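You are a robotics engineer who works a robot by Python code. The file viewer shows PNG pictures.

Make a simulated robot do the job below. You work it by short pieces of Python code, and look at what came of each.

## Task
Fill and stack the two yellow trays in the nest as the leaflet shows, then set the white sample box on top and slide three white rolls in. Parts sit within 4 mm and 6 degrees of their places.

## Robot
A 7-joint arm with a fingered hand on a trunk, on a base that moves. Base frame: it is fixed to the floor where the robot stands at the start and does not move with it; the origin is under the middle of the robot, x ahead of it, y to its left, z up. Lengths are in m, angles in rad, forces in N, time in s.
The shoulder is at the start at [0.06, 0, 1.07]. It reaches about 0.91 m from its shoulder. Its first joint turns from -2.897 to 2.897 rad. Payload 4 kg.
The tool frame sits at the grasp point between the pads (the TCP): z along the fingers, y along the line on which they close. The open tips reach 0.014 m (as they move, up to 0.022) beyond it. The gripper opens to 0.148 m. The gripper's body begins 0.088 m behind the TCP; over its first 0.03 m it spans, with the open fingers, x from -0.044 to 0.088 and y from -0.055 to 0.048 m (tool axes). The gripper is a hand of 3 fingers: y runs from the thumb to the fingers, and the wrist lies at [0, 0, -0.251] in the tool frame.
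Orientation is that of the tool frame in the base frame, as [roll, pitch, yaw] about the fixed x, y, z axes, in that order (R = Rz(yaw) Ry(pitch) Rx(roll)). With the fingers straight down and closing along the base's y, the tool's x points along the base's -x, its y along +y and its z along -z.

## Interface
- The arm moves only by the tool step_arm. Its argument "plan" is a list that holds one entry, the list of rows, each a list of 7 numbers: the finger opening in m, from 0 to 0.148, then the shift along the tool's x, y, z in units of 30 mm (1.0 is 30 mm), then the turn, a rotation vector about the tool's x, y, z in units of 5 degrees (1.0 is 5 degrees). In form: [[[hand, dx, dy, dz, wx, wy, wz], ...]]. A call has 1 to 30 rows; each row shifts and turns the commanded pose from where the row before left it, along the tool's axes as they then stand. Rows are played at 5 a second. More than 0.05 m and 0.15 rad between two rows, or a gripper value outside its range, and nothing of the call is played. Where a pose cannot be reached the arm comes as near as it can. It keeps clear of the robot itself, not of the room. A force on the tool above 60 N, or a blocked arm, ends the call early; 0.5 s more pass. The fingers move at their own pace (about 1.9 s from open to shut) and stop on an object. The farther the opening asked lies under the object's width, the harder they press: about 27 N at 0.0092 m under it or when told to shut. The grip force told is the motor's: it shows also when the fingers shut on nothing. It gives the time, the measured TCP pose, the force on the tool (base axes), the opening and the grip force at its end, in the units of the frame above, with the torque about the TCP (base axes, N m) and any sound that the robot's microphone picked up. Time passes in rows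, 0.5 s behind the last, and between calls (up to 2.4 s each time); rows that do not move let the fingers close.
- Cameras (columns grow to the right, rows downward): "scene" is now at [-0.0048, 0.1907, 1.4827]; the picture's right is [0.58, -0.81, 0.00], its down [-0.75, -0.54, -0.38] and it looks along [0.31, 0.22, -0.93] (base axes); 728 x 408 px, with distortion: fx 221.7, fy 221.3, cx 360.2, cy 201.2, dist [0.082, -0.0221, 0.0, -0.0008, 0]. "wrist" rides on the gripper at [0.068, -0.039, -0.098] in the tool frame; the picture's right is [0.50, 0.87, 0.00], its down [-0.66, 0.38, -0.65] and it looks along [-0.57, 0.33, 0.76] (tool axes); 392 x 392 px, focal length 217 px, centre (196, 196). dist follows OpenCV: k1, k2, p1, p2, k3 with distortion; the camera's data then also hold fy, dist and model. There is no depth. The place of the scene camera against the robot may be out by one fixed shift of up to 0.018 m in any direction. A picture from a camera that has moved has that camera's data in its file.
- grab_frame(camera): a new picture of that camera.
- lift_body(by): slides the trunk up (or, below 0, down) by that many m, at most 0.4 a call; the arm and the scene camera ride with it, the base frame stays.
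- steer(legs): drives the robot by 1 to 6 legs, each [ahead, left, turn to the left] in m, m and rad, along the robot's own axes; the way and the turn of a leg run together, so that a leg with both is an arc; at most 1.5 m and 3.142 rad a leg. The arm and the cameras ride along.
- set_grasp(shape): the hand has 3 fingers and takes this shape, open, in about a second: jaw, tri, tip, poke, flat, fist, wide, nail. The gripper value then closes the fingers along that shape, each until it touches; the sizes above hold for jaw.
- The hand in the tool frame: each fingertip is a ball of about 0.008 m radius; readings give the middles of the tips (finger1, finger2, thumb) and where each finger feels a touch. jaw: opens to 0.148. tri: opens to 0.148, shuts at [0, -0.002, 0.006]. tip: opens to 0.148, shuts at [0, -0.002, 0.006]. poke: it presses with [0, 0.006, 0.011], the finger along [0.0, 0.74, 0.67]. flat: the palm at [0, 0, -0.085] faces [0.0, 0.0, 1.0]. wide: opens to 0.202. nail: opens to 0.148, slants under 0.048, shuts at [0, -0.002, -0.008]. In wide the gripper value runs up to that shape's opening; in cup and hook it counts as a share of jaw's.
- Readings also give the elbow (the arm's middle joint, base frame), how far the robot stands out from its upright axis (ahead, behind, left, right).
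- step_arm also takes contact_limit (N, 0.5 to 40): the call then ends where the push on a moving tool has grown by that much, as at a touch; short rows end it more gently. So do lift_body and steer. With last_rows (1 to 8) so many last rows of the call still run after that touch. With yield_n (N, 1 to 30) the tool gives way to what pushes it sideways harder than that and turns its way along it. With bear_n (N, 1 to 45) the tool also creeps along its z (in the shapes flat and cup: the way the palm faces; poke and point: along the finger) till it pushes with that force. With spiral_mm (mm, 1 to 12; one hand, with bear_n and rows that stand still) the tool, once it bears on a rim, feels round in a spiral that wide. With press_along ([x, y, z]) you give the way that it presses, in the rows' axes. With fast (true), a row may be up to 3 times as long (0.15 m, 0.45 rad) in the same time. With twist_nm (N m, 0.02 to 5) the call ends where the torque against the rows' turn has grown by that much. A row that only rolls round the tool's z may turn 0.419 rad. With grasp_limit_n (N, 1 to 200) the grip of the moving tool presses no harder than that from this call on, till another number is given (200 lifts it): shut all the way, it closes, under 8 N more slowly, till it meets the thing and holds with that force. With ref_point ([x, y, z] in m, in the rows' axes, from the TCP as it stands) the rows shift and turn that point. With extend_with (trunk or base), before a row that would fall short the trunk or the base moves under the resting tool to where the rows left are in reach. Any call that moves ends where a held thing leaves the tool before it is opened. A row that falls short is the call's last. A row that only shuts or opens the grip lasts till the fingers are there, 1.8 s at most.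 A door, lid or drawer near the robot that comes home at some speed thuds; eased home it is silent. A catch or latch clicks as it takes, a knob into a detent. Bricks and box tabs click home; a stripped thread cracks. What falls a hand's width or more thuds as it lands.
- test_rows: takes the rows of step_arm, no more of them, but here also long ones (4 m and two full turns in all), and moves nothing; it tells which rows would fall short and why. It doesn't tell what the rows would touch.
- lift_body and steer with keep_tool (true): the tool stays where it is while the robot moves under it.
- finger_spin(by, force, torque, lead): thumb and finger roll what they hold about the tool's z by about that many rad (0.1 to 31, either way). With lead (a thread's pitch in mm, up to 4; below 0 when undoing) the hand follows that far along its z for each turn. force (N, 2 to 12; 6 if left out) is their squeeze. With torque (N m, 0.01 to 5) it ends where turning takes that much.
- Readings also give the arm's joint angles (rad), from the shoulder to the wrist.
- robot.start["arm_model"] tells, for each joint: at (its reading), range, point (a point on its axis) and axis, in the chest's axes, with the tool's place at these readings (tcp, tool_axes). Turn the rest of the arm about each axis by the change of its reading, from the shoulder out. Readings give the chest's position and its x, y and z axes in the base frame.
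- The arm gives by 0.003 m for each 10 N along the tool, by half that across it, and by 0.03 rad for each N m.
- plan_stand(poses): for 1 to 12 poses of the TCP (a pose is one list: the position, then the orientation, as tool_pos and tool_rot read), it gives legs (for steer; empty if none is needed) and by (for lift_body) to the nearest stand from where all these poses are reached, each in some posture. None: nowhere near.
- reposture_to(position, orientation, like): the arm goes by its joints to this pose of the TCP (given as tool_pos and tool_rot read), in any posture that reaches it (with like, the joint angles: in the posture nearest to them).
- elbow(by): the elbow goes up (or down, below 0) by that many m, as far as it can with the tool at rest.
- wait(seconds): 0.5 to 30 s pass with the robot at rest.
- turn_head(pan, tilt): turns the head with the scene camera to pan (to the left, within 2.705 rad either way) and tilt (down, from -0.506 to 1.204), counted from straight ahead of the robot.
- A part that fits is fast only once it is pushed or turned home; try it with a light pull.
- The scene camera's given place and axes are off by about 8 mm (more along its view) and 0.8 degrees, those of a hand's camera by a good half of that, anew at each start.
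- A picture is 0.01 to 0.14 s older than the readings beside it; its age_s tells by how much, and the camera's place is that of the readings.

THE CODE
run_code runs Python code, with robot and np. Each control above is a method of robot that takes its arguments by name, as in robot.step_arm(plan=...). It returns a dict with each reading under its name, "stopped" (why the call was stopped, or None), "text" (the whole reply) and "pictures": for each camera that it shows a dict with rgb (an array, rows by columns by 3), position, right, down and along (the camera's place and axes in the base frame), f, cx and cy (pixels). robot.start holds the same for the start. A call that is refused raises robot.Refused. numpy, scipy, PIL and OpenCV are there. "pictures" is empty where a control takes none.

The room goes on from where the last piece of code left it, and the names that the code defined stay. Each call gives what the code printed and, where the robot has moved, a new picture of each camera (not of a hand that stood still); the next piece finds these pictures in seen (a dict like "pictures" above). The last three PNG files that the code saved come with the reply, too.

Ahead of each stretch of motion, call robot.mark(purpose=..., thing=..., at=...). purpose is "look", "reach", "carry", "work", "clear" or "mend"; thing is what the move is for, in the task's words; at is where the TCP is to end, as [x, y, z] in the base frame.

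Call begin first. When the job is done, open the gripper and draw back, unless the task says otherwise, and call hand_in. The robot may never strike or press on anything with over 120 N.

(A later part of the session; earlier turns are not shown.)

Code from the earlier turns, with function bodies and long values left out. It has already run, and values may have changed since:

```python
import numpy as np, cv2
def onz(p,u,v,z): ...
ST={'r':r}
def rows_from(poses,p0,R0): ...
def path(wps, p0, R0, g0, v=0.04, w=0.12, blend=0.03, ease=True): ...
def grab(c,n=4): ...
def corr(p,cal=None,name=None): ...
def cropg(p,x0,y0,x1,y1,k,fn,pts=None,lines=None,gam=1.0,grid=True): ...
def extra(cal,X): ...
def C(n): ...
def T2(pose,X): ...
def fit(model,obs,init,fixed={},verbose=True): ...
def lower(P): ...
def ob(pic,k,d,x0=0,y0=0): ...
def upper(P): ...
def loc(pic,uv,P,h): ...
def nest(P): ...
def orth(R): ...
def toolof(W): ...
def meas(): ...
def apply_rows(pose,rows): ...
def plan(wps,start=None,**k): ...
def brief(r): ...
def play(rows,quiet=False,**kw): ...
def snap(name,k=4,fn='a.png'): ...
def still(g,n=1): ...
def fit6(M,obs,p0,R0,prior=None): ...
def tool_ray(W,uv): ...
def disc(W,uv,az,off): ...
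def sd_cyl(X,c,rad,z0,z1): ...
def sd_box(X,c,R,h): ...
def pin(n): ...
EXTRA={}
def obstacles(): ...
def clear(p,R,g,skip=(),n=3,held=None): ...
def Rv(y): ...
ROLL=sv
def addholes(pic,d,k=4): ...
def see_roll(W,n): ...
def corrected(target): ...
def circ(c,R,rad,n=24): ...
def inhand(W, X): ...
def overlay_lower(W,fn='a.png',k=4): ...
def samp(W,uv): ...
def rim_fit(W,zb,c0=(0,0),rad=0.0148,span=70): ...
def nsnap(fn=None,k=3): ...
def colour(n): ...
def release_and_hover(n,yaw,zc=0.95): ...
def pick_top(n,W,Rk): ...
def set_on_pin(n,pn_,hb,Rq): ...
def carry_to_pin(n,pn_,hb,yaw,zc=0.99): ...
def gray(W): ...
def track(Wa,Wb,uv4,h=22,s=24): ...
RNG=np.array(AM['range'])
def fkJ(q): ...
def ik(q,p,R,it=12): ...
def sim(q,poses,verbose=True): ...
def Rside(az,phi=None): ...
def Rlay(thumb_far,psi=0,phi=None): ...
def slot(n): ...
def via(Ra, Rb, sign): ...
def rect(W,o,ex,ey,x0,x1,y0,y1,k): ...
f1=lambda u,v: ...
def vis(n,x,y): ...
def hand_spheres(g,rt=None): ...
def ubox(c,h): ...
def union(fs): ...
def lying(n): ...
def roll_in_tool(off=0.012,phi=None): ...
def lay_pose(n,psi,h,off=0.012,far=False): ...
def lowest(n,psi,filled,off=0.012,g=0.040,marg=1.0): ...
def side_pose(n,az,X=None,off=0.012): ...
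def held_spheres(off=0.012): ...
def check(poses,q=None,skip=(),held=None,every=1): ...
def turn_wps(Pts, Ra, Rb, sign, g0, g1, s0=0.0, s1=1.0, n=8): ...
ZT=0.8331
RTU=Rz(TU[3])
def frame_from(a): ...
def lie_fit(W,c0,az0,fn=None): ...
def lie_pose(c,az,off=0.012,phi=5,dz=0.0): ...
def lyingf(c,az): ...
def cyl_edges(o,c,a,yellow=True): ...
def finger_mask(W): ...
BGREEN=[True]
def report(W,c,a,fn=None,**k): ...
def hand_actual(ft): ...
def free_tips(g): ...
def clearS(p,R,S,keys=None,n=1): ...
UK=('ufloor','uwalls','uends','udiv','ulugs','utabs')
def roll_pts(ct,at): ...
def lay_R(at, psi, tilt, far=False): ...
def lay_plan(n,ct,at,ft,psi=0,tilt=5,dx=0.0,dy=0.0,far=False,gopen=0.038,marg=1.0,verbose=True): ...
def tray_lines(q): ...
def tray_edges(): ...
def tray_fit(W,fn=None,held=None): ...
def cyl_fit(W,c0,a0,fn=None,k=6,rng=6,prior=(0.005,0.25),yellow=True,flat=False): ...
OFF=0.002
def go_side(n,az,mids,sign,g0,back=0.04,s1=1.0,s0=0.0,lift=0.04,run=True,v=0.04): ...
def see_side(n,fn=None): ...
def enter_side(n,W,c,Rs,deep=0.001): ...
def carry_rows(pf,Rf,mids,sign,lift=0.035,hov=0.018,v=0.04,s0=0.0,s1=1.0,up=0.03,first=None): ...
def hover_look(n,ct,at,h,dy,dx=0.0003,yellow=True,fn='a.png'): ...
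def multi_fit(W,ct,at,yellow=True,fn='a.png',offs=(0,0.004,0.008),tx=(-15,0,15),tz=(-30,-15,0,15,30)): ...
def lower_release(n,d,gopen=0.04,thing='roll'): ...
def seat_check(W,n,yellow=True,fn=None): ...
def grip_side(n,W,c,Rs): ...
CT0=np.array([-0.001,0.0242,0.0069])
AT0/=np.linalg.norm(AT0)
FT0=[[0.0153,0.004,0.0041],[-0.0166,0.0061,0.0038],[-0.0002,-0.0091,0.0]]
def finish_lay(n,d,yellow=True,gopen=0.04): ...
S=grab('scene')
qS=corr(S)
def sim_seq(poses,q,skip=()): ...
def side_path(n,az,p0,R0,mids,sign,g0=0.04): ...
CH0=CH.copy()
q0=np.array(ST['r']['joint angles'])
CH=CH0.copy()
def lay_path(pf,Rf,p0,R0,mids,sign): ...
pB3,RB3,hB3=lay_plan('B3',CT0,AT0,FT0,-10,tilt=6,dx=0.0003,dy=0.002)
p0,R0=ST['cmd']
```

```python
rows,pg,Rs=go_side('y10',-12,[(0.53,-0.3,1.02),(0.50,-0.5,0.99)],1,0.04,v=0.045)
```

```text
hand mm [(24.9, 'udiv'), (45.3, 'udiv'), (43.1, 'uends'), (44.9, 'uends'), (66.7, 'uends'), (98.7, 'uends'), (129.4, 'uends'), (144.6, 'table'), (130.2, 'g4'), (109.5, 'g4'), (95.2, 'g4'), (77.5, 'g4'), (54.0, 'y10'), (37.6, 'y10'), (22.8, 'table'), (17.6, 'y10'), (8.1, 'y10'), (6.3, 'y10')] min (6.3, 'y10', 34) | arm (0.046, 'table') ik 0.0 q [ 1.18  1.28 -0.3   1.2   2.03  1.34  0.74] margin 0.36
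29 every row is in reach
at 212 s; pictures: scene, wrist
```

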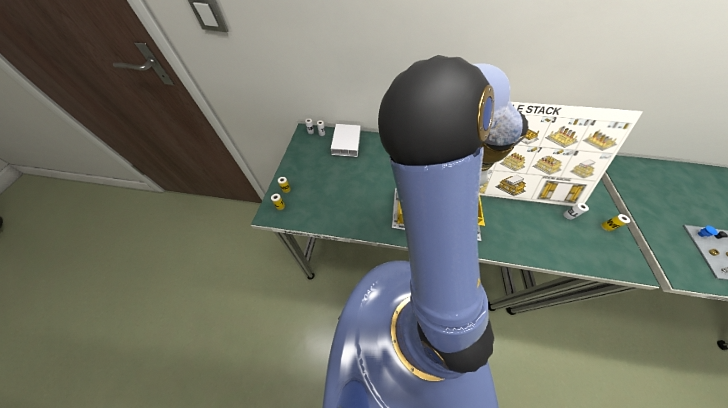

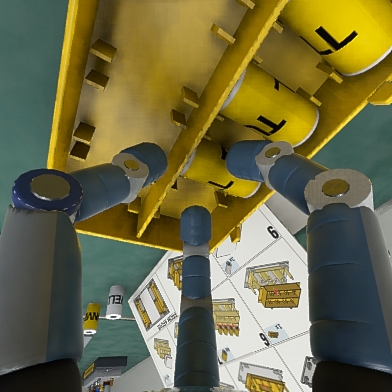

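```python
robot.mark(purpose='reach',thing='yellow roll',at=[float(x) for x in pg])
r=play(rows)
W,c=see_side('y10','a.png')
```

```text
t 218.3 stop None | pos [ 0.5075 -0.5979  0.886 ] err mm [ 0.5 -1.3 -1. ] mrad [ 4. -5. -1.] rd [-2.  -1.5  0.4] F [-0.1, 0.6, -0.5] T [0.01, -0.03, 0.02] w 0.0546 gf 0.1 q [1.133, 1.271, -0.485, 1.278, 2.124, 1.497, 0.766]
  > fingertips: [[0.0317, 0.0185, 0.0055], [-0.0307, 0.0179, 0.0059], [0.0005, -0.0348, 0.0053]]
y10 seen - map mm [-0.5  0.1 -2.3] (142, 0.11)
at 218 s; pictures: scene, wrist, a.png
```

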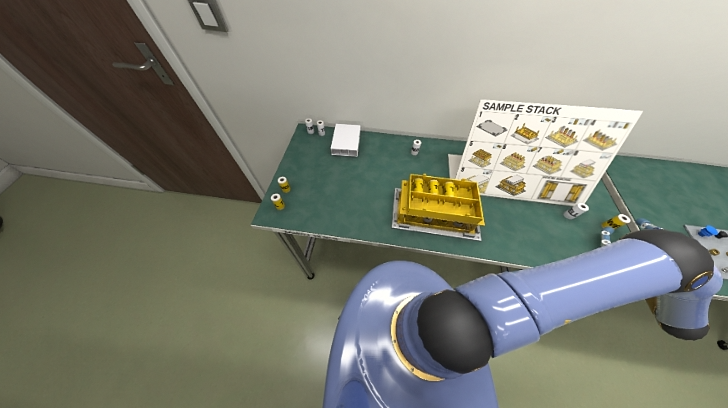

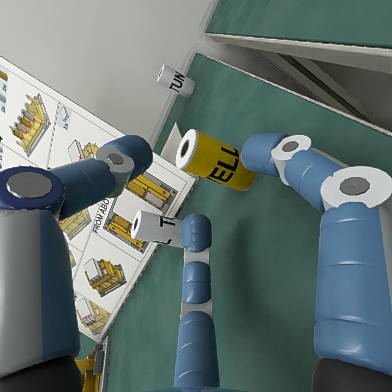

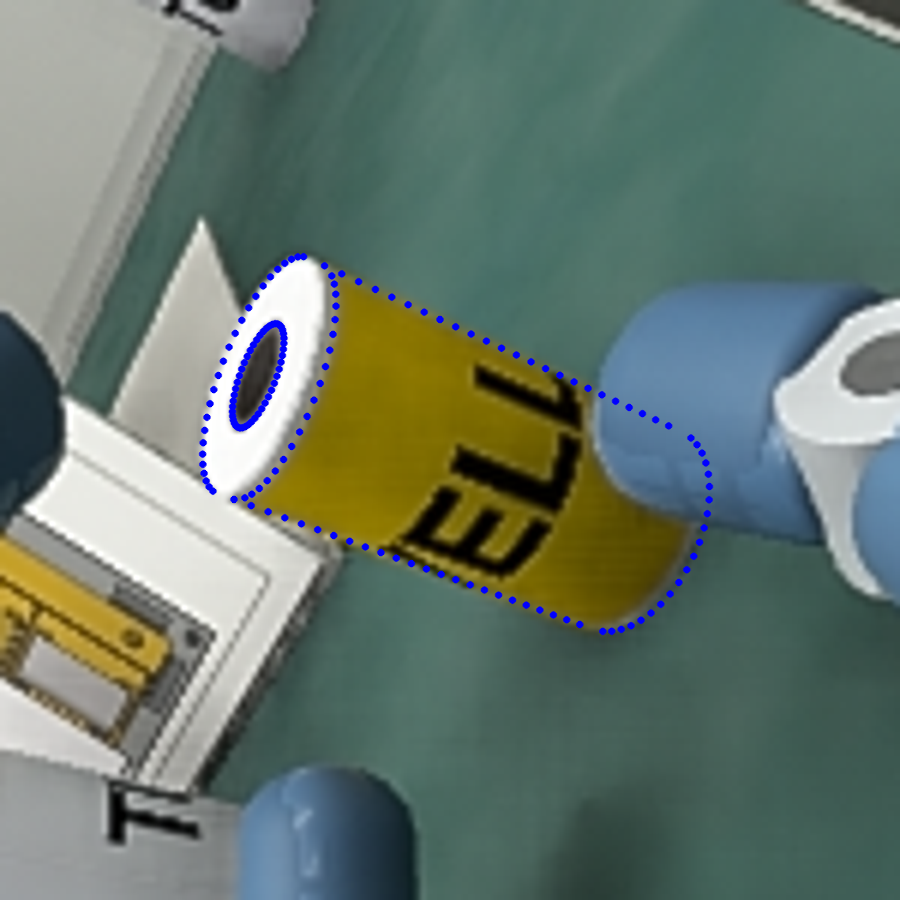

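```python
WH1=W
ch,ah,qq=cyl_fit(W,[*ROLL['h'],ZT+0.0262],[0,0,1.],'b.png',prior=(0.01,0.002),yellow=False,rng=6);print('h',ch,qq)
ok,W,ct,at=grip_side('y10',W,c,Rs)
WH2=W
ch2,ah,qq=cyl_fit(W,ch,[0,0,1.],None,prior=(0.01,0.002),yellow=False,rng=4);print('h',ch2,qq)
```

```text
h [ 0.8148 -0.6293  0.8593] (74, 0.13)
t 219.9 stop None | pos [ 0.546  -0.6056  0.8743] err mm [ 0.5 -2.  -1. ] mrad [ 2. -2. -1.] rd [-1.4 -1.8 -1.4] F [-0.8, 0.1, 0.7] T [0.0, 0.03, 0.0] w 0.0515 gf 0.0 q [1.108, 1.321, -0.447, 1.175, 2.149, 1.41, 0.792]
  > fingertips: [[0.0291, 0.0166, 0.0059], [-0.0281, 0.017, 0.0063], [0.0001, -0.0335, 0.0059]]
roll [ 0.5493 -0.6051  0.8587] [-0.0008 -0.0009  1.    ] (132, 0.17) | tool c [-1.1 15.   5.4] a [-0.002 -0.988 -0.156] axis at pinch [ 0.  11.5  5. ] off 2.6
e mm [ 0.   0.  -0.5]
t 221.6 stop None | pos [ 0.5463 -0.6043  0.8765] err mm [ 0.7 -0.7  1.2] mrad [ 0. -6. -0.] rd [-1.1 -2.  -2.4] F [-1.3, -0.1, 4.7] T [-0.03, -0.03, 0.01] w 0.0282 gf 13.9 q [1.108, 1.319, -0.447, 1.175, 2.149, 1.414, 0.791]
  > mean force: [-0.03, 0.07, 0.83]
  > fingertips: [[0.0189, 0.0059, 0.0049], [-0.0185, 0.0062, 0.0055], [0.0003, -0.0156, 0.0019]]
  > touch: [[0.0143, 0.0058, 0.0049], [-0.0139, 0.0063, 0.0057], [-0.0001, -0.0131, 0.0045]]
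roll [ 0.5494 -0.6042  0.8601] [-0.0153 -0.032   0.9994] (61, 0.1) | tool c [-0.7 15.7  5.4] a [ 0.033 -0.987 -0.159] axis at pinch [ 0.5 11.5  4.9] off 3.3
h [ 0.8141 -0.6284  0.8599] (72, 0.15)
at 222 s; pictures: scene, wrist, b.png, a.png
```

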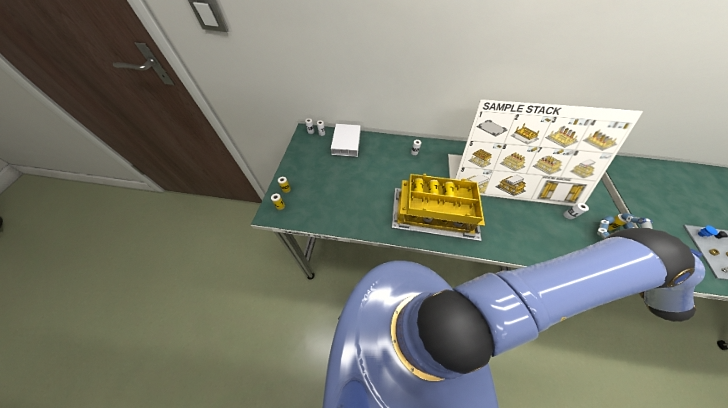

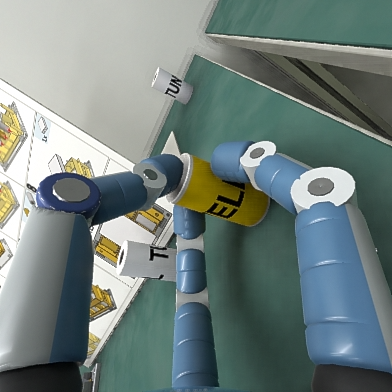

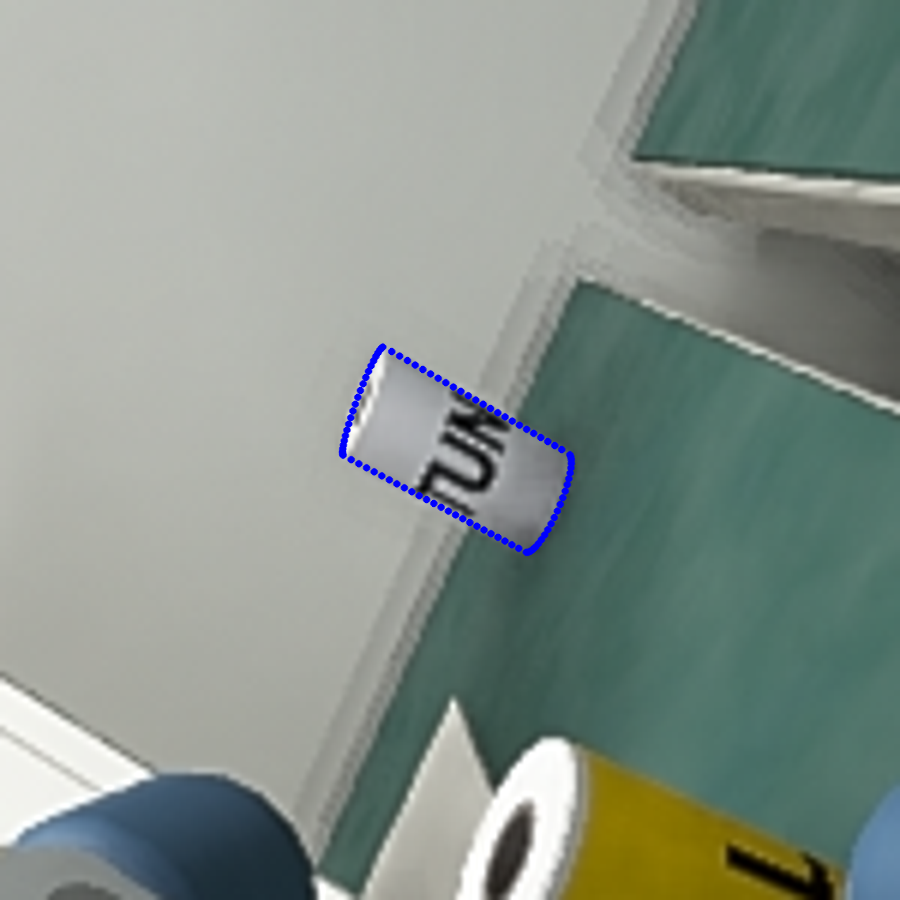

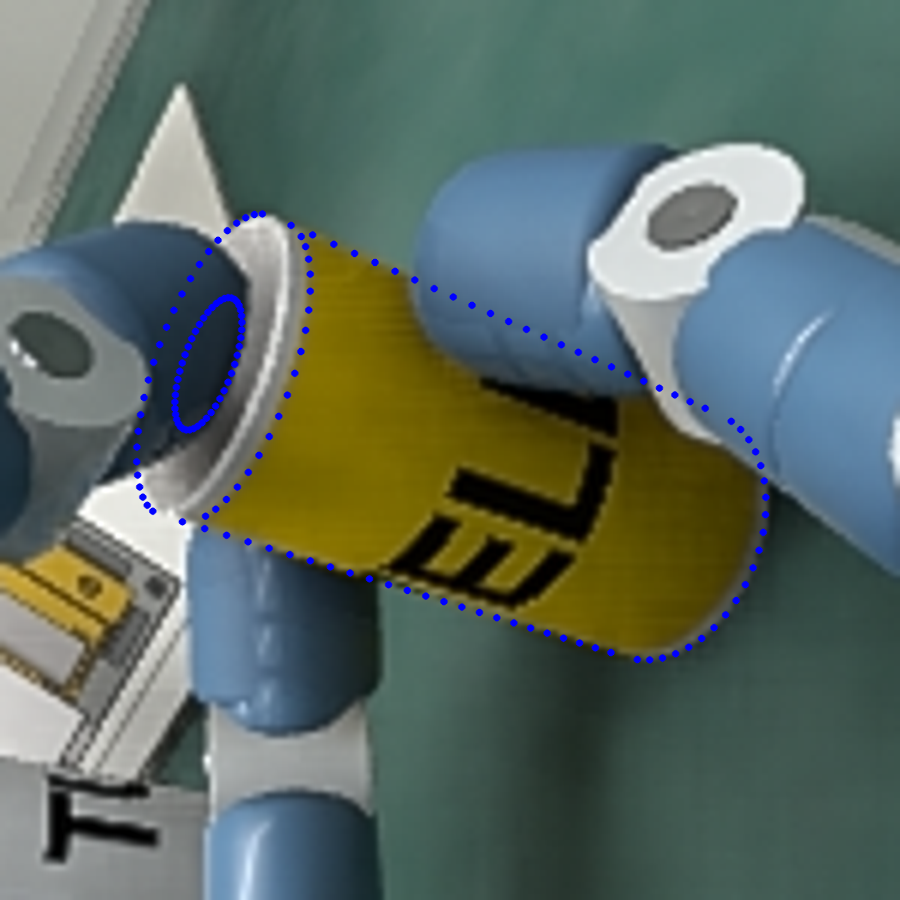

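```python
ROLL.pop('y10',None);ROLL['h']=np.array([0.8145,-0.629])
ct,at=CT0.copy(),AT0.copy()
pf,Rf,h=lay_plan('B3',ct,at,FT0,-10,tilt=5,dx=0.0003,dy=0.001)
rows,ph=carry_rows(pf,Rf,[(0.51,-0.52,0.985),(0.52,-0.3,1.02)],-1,hov=0.022,v=0.045)
```

```text
B3 psi -10 tilt 5 drop 25.0 (1.3, 'uends') roll gaps [(2.0, 'udiv'), (2.3, 'ulugs'), (2.8, 'uwalls')]
hand mm [(30.5, 'table'), (54.2, 'table'), (69.6, 'g4'), (85.2, 'g4'), (88.6, 'g4'), (100.5, 'g4'), (119.9, 'g4'), (143.9, 'uends'), (119.2, 'uends'), (99.9, 'uends'), (73.1, 'uends'), (50.9, 'uends'), (43.7, 'uends'), (16.1, 'ulugs')] min (4.7, 'ulugs', 27) | arm (0.089, 'table') ik 0.0 q [-0.56  0.19 -0.91  2.16  0.05  0.67 -0.32] margin 0.34
29 every row is in reach
at 222 s; pictures: scene, wrist
```

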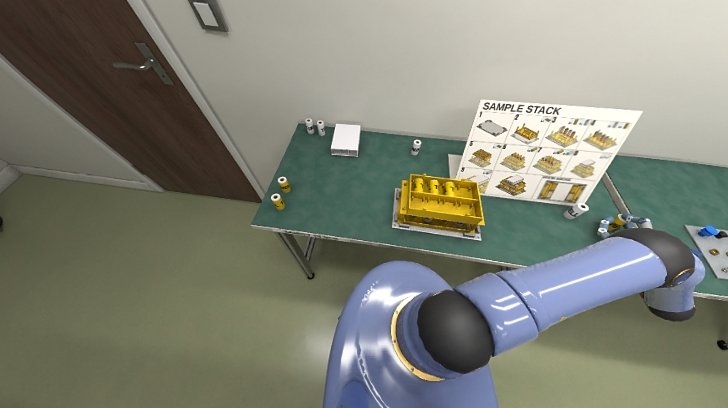

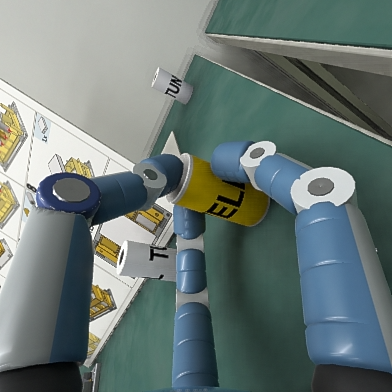

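```python
robot.mark(purpose='carry',thing='yellow roll to the upper tray, back row',at=[float(x) for x in pf])
r=play(rows)
W,ct2,at2,dT,d=hover_look('B3',ct,at,h,0.001)
```

```text
t 227.9 stop None | pos [ 0.5472 -0.1414  0.9707] err mm [-1.5 -0.1 -0.4] mrad [ 1.  0. -1.] rd [-0.9 -3.2 -1. ] F [0.5, -0.2, -0.6] T [0.0, -0.01, -0.03] w 0.0257 gf 14.2 q [-0.929, 0.642, -1.543, 2.166, 0.773, 0.864, -0.983]
  > fingertips: [[0.017, 0.0076, 0.0034], [-0.0157, 0.0068, 0.0035], [0.0, -0.0114, 0.0023]]
  > touch: [[0.0145, 0.0074, 0.0046], [-0.0143, 0.0072, 0.0045], [0.0002, -0.0071, 0.0028]]
roll [ 0.5696 -0.1443  0.968 ] [-0.9957  0.0882  0.0293] (56, 0.13) | tool c [-1.1 21.9  6.2] a [ 0.025 -0.983 -0.183] axis at pinch [ 0.2 11.5  4.4] off 9.7
tray shift mm [0.3 2.7 0.7] yaw -0.13 n 31 res 0.18
move mm [  4.1   2.7 -21.2] axis in tray [-0.999  0.027  0.029] tips [[0.017, 0.0076, 0.0034], [-0.0157, 0.0068, 0.0035], [0.0, -0.0114, 0.0023]]
at 228 s; pictures: scene, wrist, a.png, b.png
```

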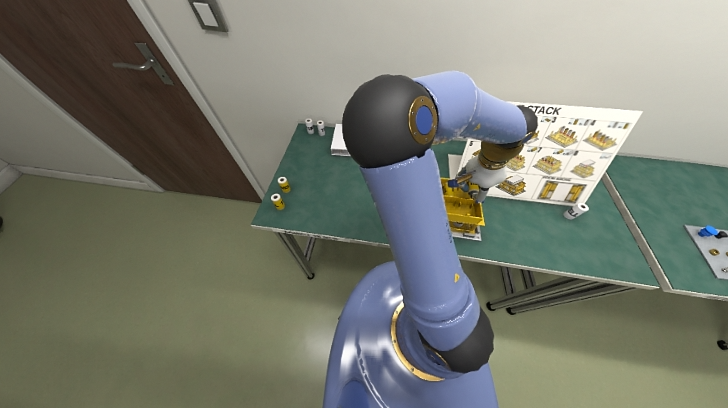

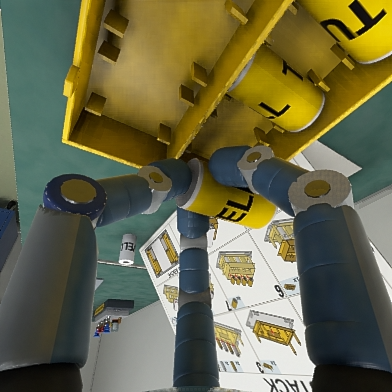

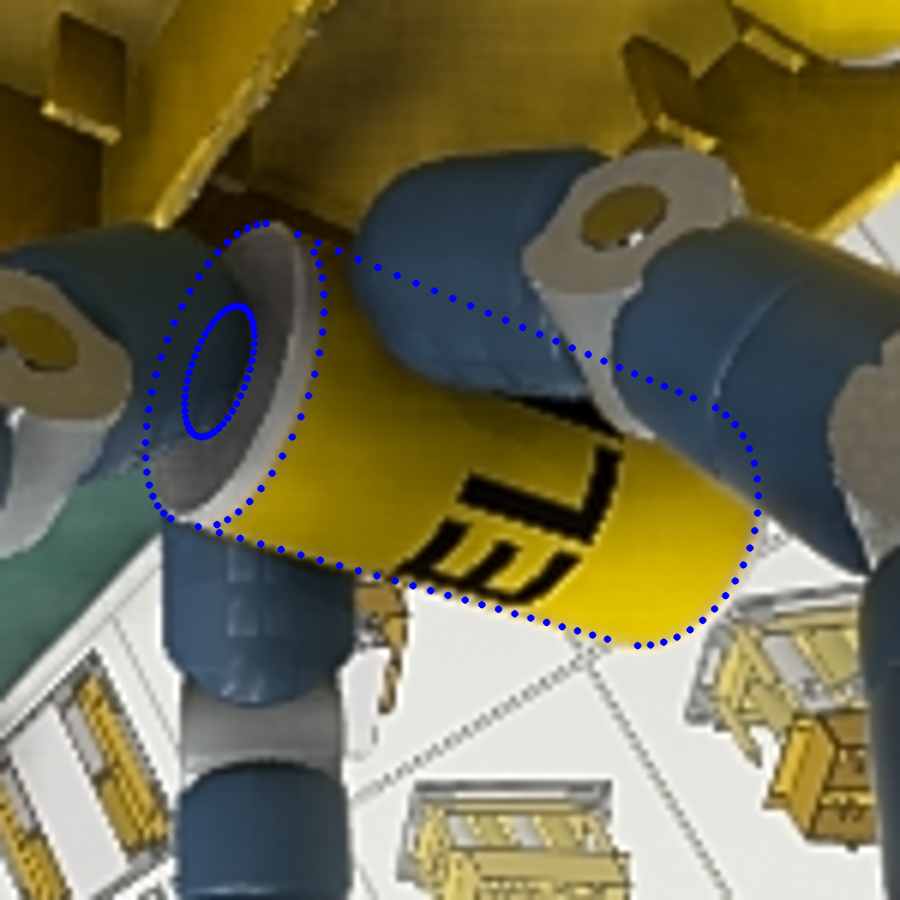

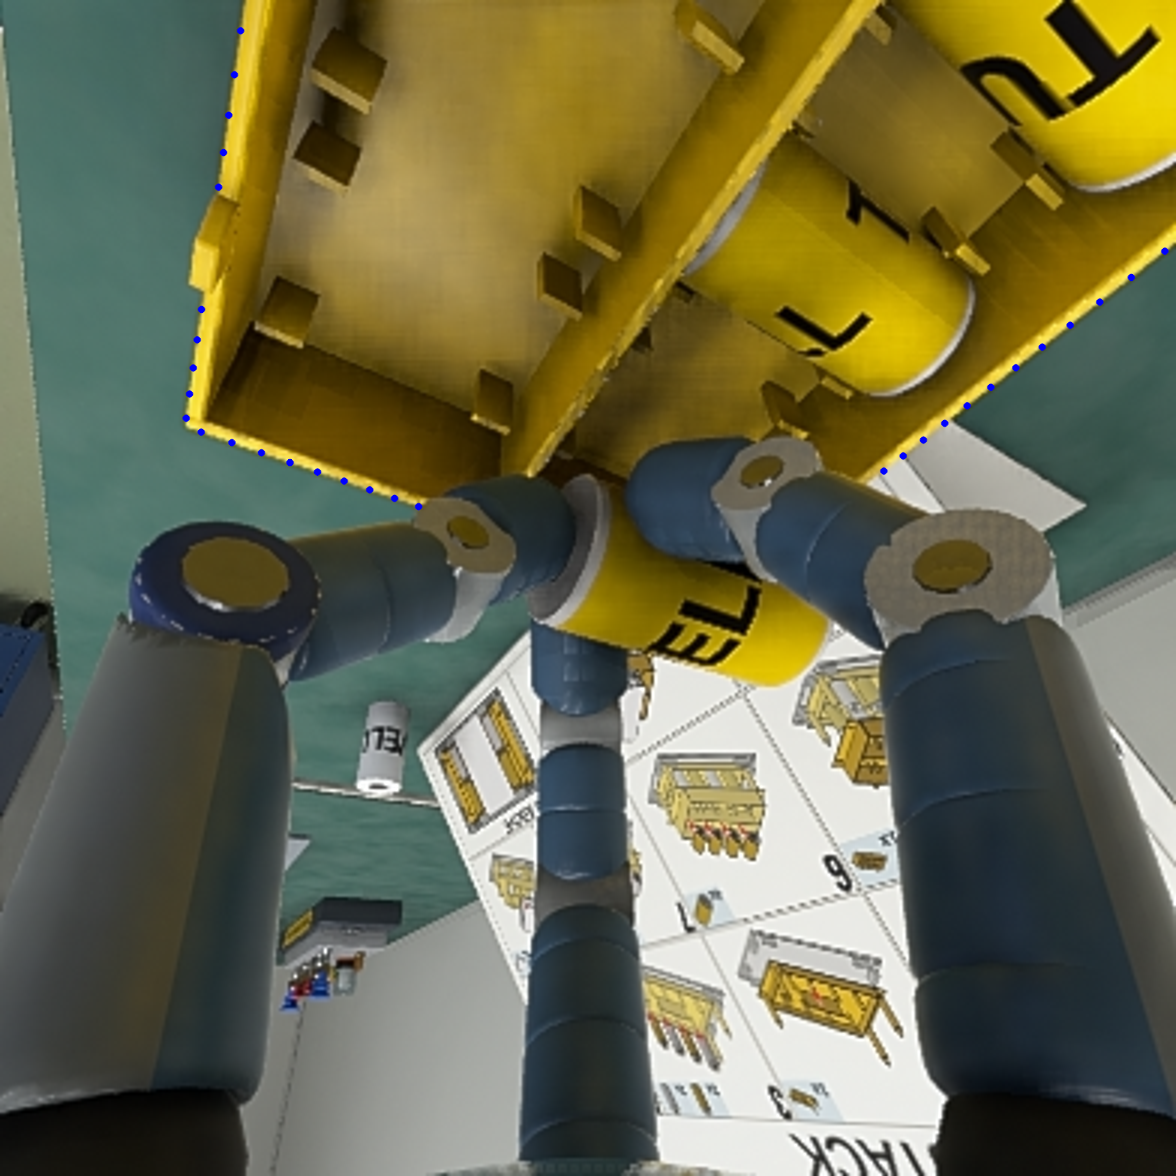

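```python
def lower_release(n,d,cl=3.5):
    p0,R0=ST['cmd']
    return play(plan([(p0+[d[0],d[1],d[2]*0.15],R0,0.0),(p0+d,R0,0.0)],v=0.004,ease=False,blend=0.001),contact_limit=cl)
W=finish_lay('B3',d+[-0.0007,0,0])
```

```text
t 230.0 stop stopped in row 6: the force on the tool changed by as much as was asked; the commanded pose now lies on the row's line, as far along as the tool got | pos [ 0.5517 -0.1404  0.9518] err mm [-0.3 -1.7  1.9] mrad [-1. -0. -2.] rd [-1.5 -1.4 -0.9] F [-0.4, 0.4, 1.6] T [0.01, 0.0, 0.02] w 0.0255 gf 13.8 q [-0.885, 0.653, -1.468, 2.18, 0.812, 0.815, -0.993]
  > fingertips: [[0.017, 0.0076, 0.0034], [-0.0157, 0.0068, 0.0035], [0.0, -0.0114, 0.0023]]
  > touch: [[0.0137, 0.0077, 0.0045], [-0.0132, 0.0078, 0.0038], [0.0032, -0.0098, 0.0075]]
  > stopped in row 6: the force on the tool changed by as much as was asked; the commanded pose now lies on the row's line, as far along as the tool got
at 230 s; pictures: scene, wrist, a.png
```

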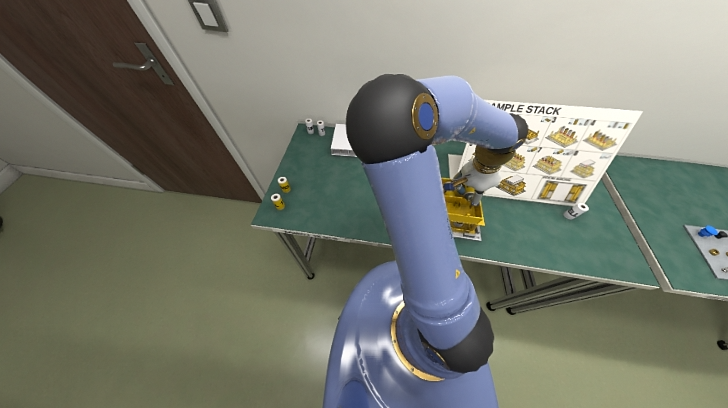

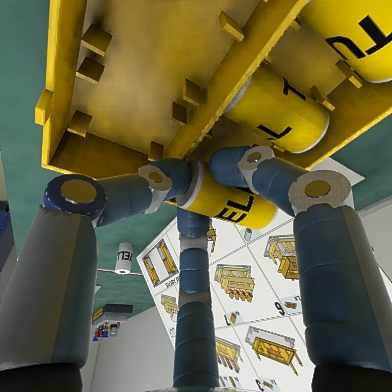

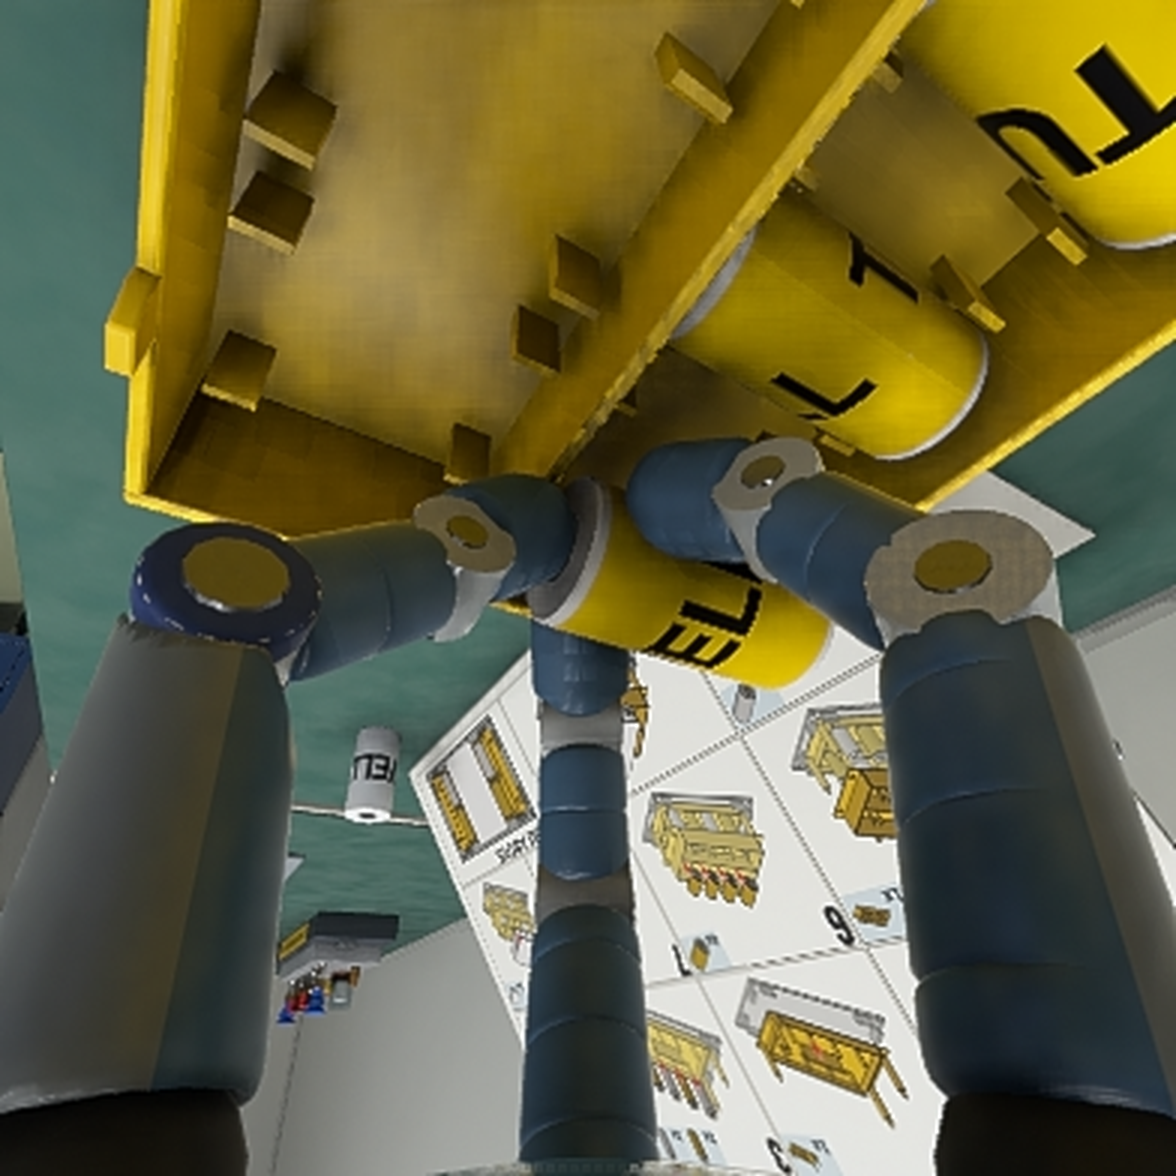

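```python
def state_in_slot(n,W,ct,at,yellow=True):
    BGREEN[0]=False;p,R=toolof(W)
    c,a,ct3,at3=report(W,p+R@ct,R@at,'a.png',rng=3,yellow=yellow)
    dT=tray_fit(W,None,roll_pts(ct3,at3))
    print('roll in slot frame mm',((c-slot(n)-dT)@RTU*1000).round(1),'axis',(a@RTU).round(3))
    print(clearS(p-dT,R,roll_pts(ct3,at3),UK,3), clearS(p-dT,R,hand_actual(np.array(W['r']['fingertips'])),UK,3))
    return ct3,at3,dT
ct3,at3,dT=state_in_slot('B3',W,ct2,at2)
```

```text
roll [ 0.5749 -0.1441  0.9489] [-0.9959  0.0894  0.0124] (57, 0.15) | tool c [-1.9 22.6  6.7] a [ 0.028 -0.985 -0.167] axis at pinch [-0.5 11.5  5. ] off 10.4
tray shift mm [0.7 1.3 0.7] yaw -0.12 n 23 res 0.18
roll in slot frame mm [ 1.1 -0.1 27.1] axis [-1.     0.028  0.012]
[(1.4, 'ulugs'), (1.5, 'uwalls'), (3.5, 'udiv')] [(2.9, 'udiv'), (8.4, 'uends'), (16.3, 'LB2')]
at 230 s; pictures: a.png
```

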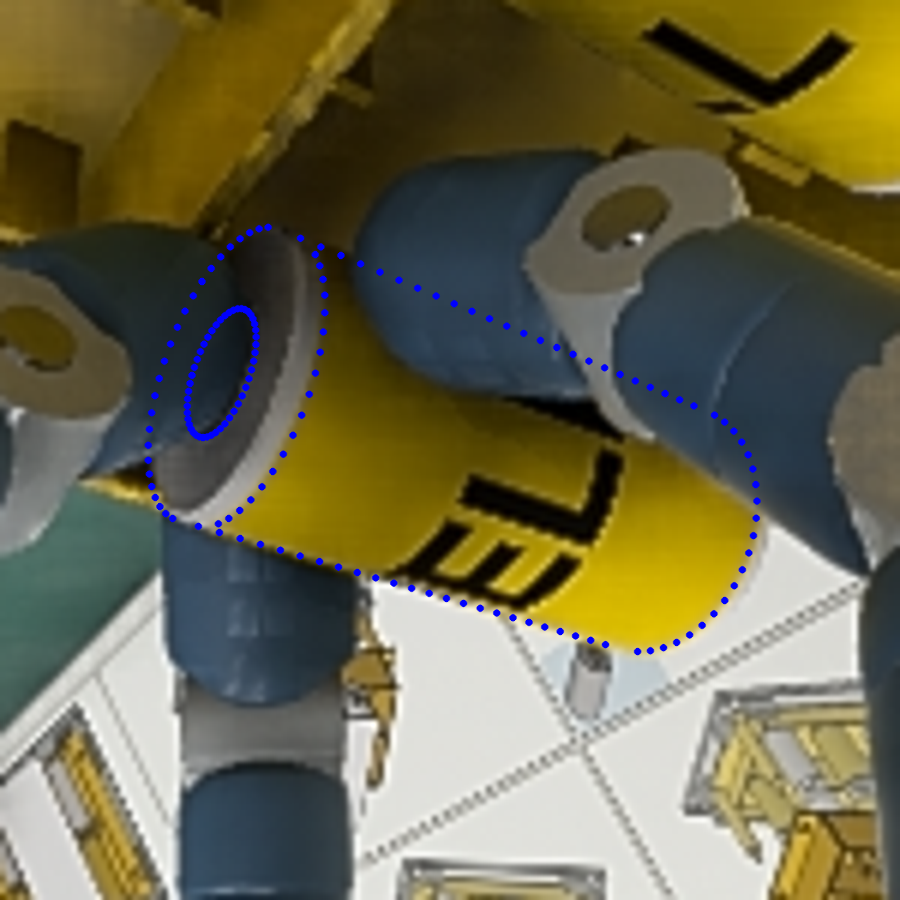

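```python
def release(n,up=0.0,yellow=True,gopen=0.04):
    p0,R0=ST['cmd']
    robot.mark(purpose='clear',thing=('yellow' if yellow else 'white')+' roll in the upper tray',at=[float(x) for x in p0+[0,0,up]])
    r=play(rows_from([(p0+[0,0,up],R0,gopen)],p0,R0)+still(gopen,2 if up else 1)); EXTRA['L'+n]=lying(n)
    W=nsnap();seat_check(W,n,yellow,'a.png');return W
W=release('B3',0.0015)
```

```text
t 231.1 stop None | pos [ 0.5504 -0.1403  0.9524] err mm [-1.4  0.1 -0.8] mrad [ 2. -1. -1.] rd [-0.5 -1.6 -0.1] F [-0.4, 0.0, 0.4] T [0.02, 0.01, -0.04] w 0.0381 gf 0.1 q [-0.887, 0.651, -1.471, 2.178, 0.81, 0.815, -0.991]
  > mean force: [-0.07, -0.17, -0.15]
  > fingertips: [[0.0227, 0.0118, 0.0035], [-0.0229, 0.0119, 0.0041], [0.0001, -0.0218, 0.0044]]
tray shift mm [-0.6  1.2  0.6] yaw -0.18 n 35 res 0.06
B3 off mm [-0.3  0.   0. ] axis [-1.     0.014  0.   ] (65, 0.35)
at 231 s; pictures: scene, wrist, a.png
```

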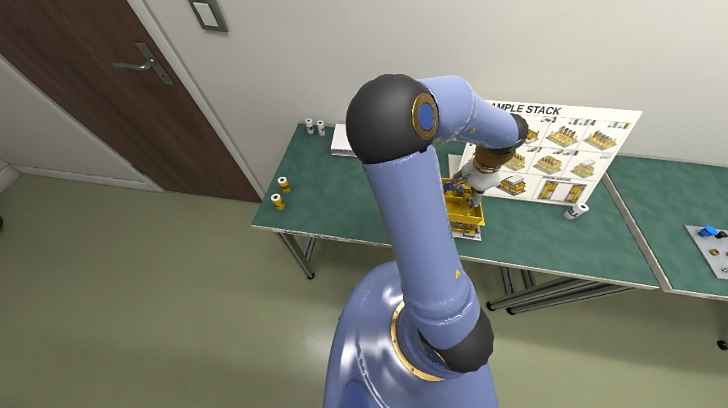

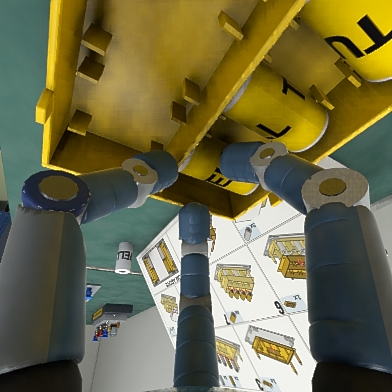

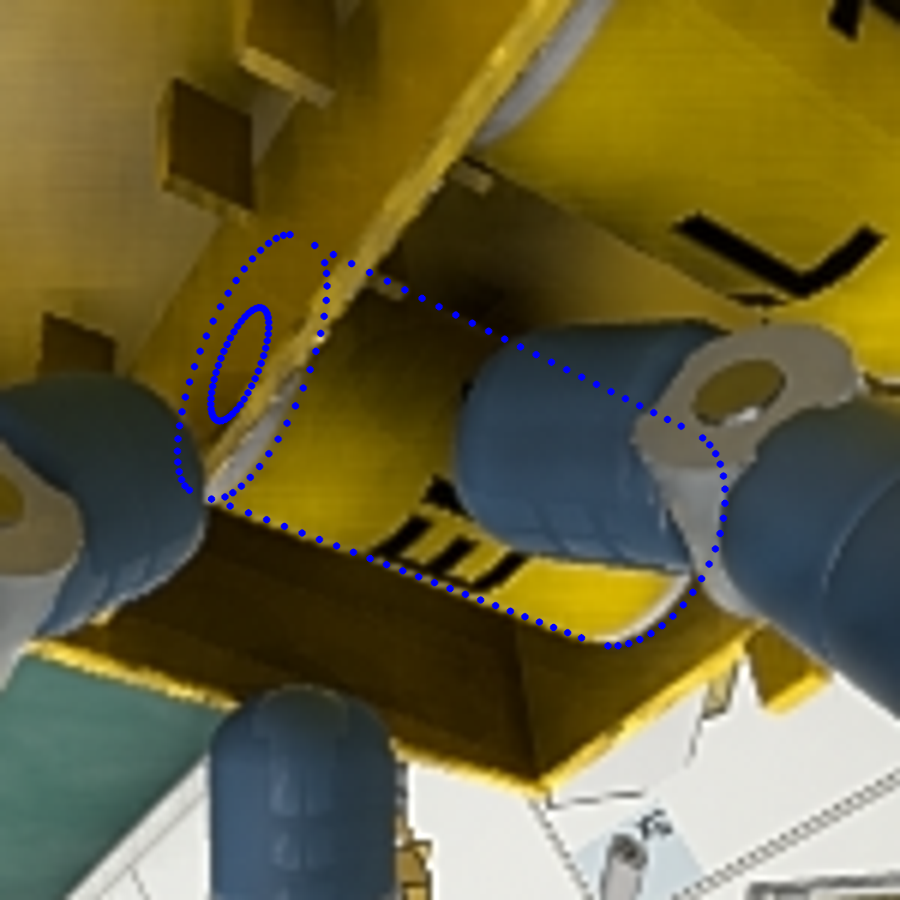

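```python
for az in (0,-10):
    rows,pg,Rs=go_side('g4',az,[(0.52,-0.27,1.02),(0.50,-0.43,0.99)],1,0.04,v=0.045)
```

```text
hand mm [(23.3, 'udiv'), (36.8, 'uends'), (40.6, 'uends'), (56.0, 'uends'), (78.4, 'uends'), (100.7, 'uends'), (120.8, 'uends'), (138.0, 'table'), (127.6, 'table'), (118.5, 'table'), (98.4, 'g4'), (67.9, 'g4'), (44.5, 'g4'), (32.2, 'g4'), (21.8, 'table'), (12.1, 'g4'), (6.5, 'g4')] min (6.3, 'g4', 33) | arm (0.033, 'table') ik 0.0 q [ 1.1   1.19 -0.28  1.42  1.93  1.46  0.61] margin 0.31
28 every row is in reach
hand mm [(23.2, 'udiv'), (36.9, 'uends'), (39.2, 'uends'), (52.4, 'uends'), (72.8, 'uends'), (94.6, 'uends'), (109.7, 'uends'), (131.4, 'uends'), (131.5, 'table'), (122.4, 'table'), (110.5, 'table'), (86.4, 'g4'), (58.5, 'g4'), (40.0, 'g4'), (22.8, 'table'), (17.6, 'g4'), (8.1, 'g4'), (6.3, 'g4')] min (6.3, 'g4', 34) | arm (0.033, 'table') ik 0.0 q [ 1.04  1.12 -0.28  1.61  2.12  1.4   0.5 ] margin 0.27
29 every row is in reach
at 231 s; pictures: scene, wrist
```

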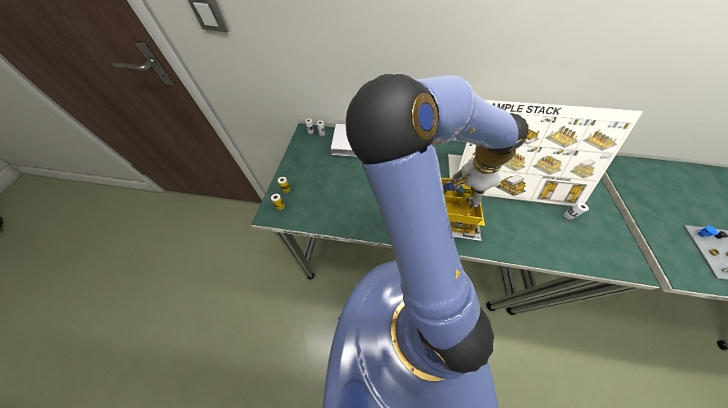

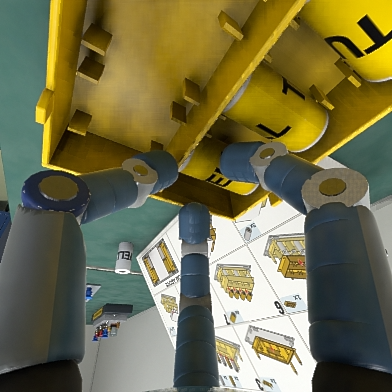

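```python
rows,pg,Rs=go_side('g4',-5,[(0.52,-0.27,1.02),(0.50,-0.43,0.99)],1,0.04,v=0.045)
robot.mark(purpose='reach',thing='white roll',at=[float(x) for x in pg])
r=play(rows)
W,c=see_side('g4','a.png')
```

```text
hand mm [(22.9, 'udiv'), (36.9, 'uends'), (39.5, 'uends'), (53.1, 'uends'), (73.7, 'uends'), (95.5, 'uends'), (112.8, 'uends'), (134.9, 'uends'), (131.0, 'table'), (122.1, 'table'), (109.2, 'table'), (83.1, 'g4'), (56.0, 'g4'), (39.4, 'g4'), (22.8, 'table'), (17.6, 'g4'), (8.1, 'g4'), (6.3, 'g4')] min (6.3, 'g4', 34) | arm (0.033, 'table') ik 0.0 q [ 1.07  1.15 -0.28  1.52  2.02  1.43  0.55] margin 0.29
29 every row is in reach
t 237.3 stop None | pos [ 0.5392 -0.502   0.8873] err mm [ 1.8 -0.   0.2] mrad [ 3. -2.  7.] rd [-1.2 -1.4 -2.9] F [-0.2, 0.3, -0.8] T [0.01, -0.02, -0.02] w 0.0561 gf 0.1 q [0.998, 1.168, -0.489, 1.576, 2.086, 1.607, 0.592]
  > fingertips: [[0.0303, 0.0185, 0.0062], [-0.0301, 0.0169, 0.0061], [-0.0005, -0.0359, 0.0064]]
g4 seen - map mm [-0.1 -0.9 -1.3] (101, 0.11)
at 237 s; pictures: scene, wrist, a.png
```

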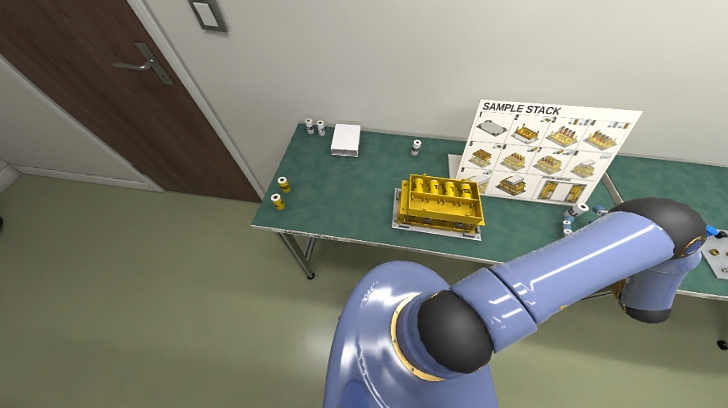

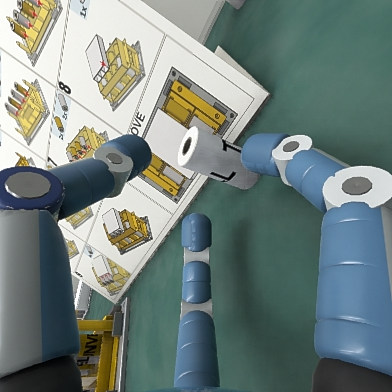

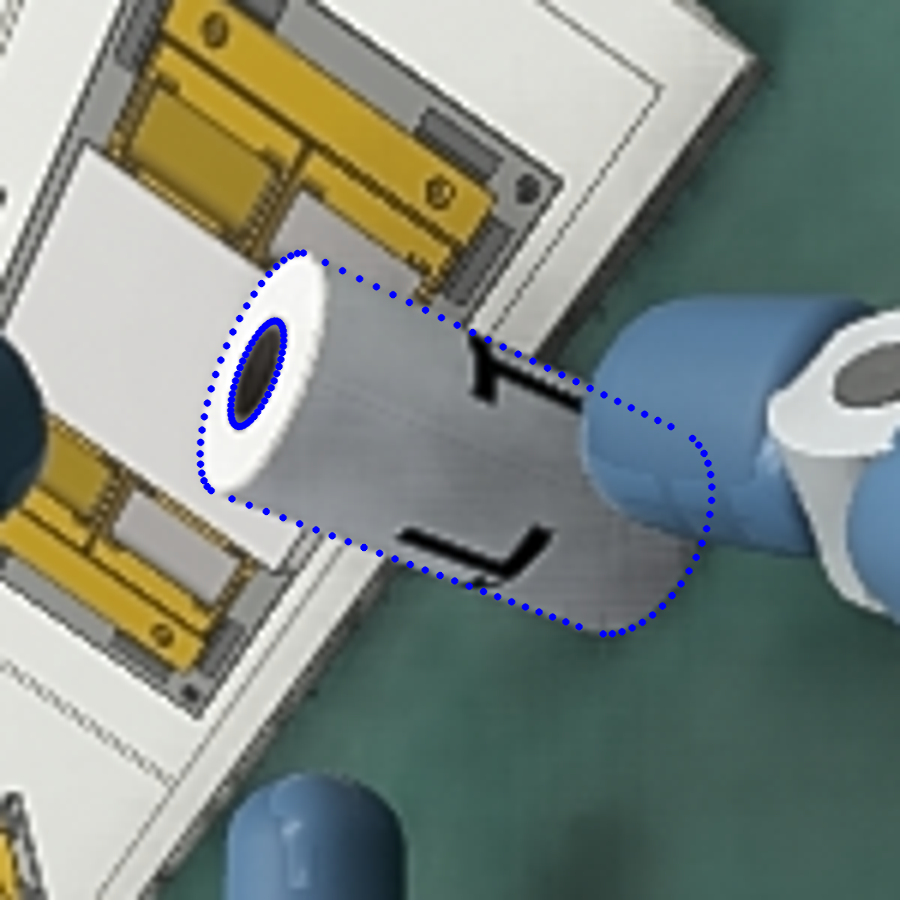

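```python
WL=W
ok,W,ct,at=grip_side('g4',W,c,Rs)
WL2=W
```

```text
t 238.9 stop None | pos [ 0.577  -0.5049  0.8744] err mm [ 1.3  1.4 -0.7] mrad [1. 1. 6.] rd [-1.9 -0.7 -1.7] F [0.2, 0.2, 0.4] T [0.0, 0.03, 0.02] w 0.0517 gf 0.0 q [0.956, 1.21, -0.463, 1.501, 2.138, 1.539, 0.616]
  > fingertips: [[0.0284, 0.0168, 0.006], [-0.0286, 0.0165, 0.0063], [-0.0001, -0.0342, 0.0067]]
roll [ 0.5802 -0.5049  0.86  ] [ 0.0001 -0.0004  1.    ] (111, 0.15) | tool c [-0.3 13.7  5.4] a [-0.001 -0.988 -0.158] axis at pinch [ 0.8 11.5  5.2] off 1.4
e mm [ 0.8  0.  -0.3]
t 240.8 stop None | pos [ 0.5774 -0.505   0.8767] err mm [1.6 1.4 1.6] mrad [ 0. -4.  4.] rd [-0.8 -2.  -2.8] F [1.1, 0.5, 4.6] T [0.01, -0.11, 0.01] w 0.0296 gf 14.0 q [0.956, 1.208, -0.463, 1.501, 2.14, 1.541, 0.616]
  > mean force: [0.09, -0.19, 1.46]
  > fingertips: [[0.0195, 0.0067, 0.0051], [-0.0197, 0.0088, 0.0036], [0.0003, -0.0162, 0.0028]]
  > touch: [[0.0141, 0.007, 0.0045], [-0.0131, 0.0072, 0.0048], [-0.0004, -0.0128, 0.0041]]
roll [ 0.5774 -0.5065  0.8618] [-0.0744 -0.0866  0.9935] (35, 0.11) | tool c [ 1.5 14.7  2.5] a [ 0.092 -0.972 -0.218] axis at pinch [ 2.8 11.5  1.9] off 2.4
at 241 s; pictures: scene, wrist, a.png
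```

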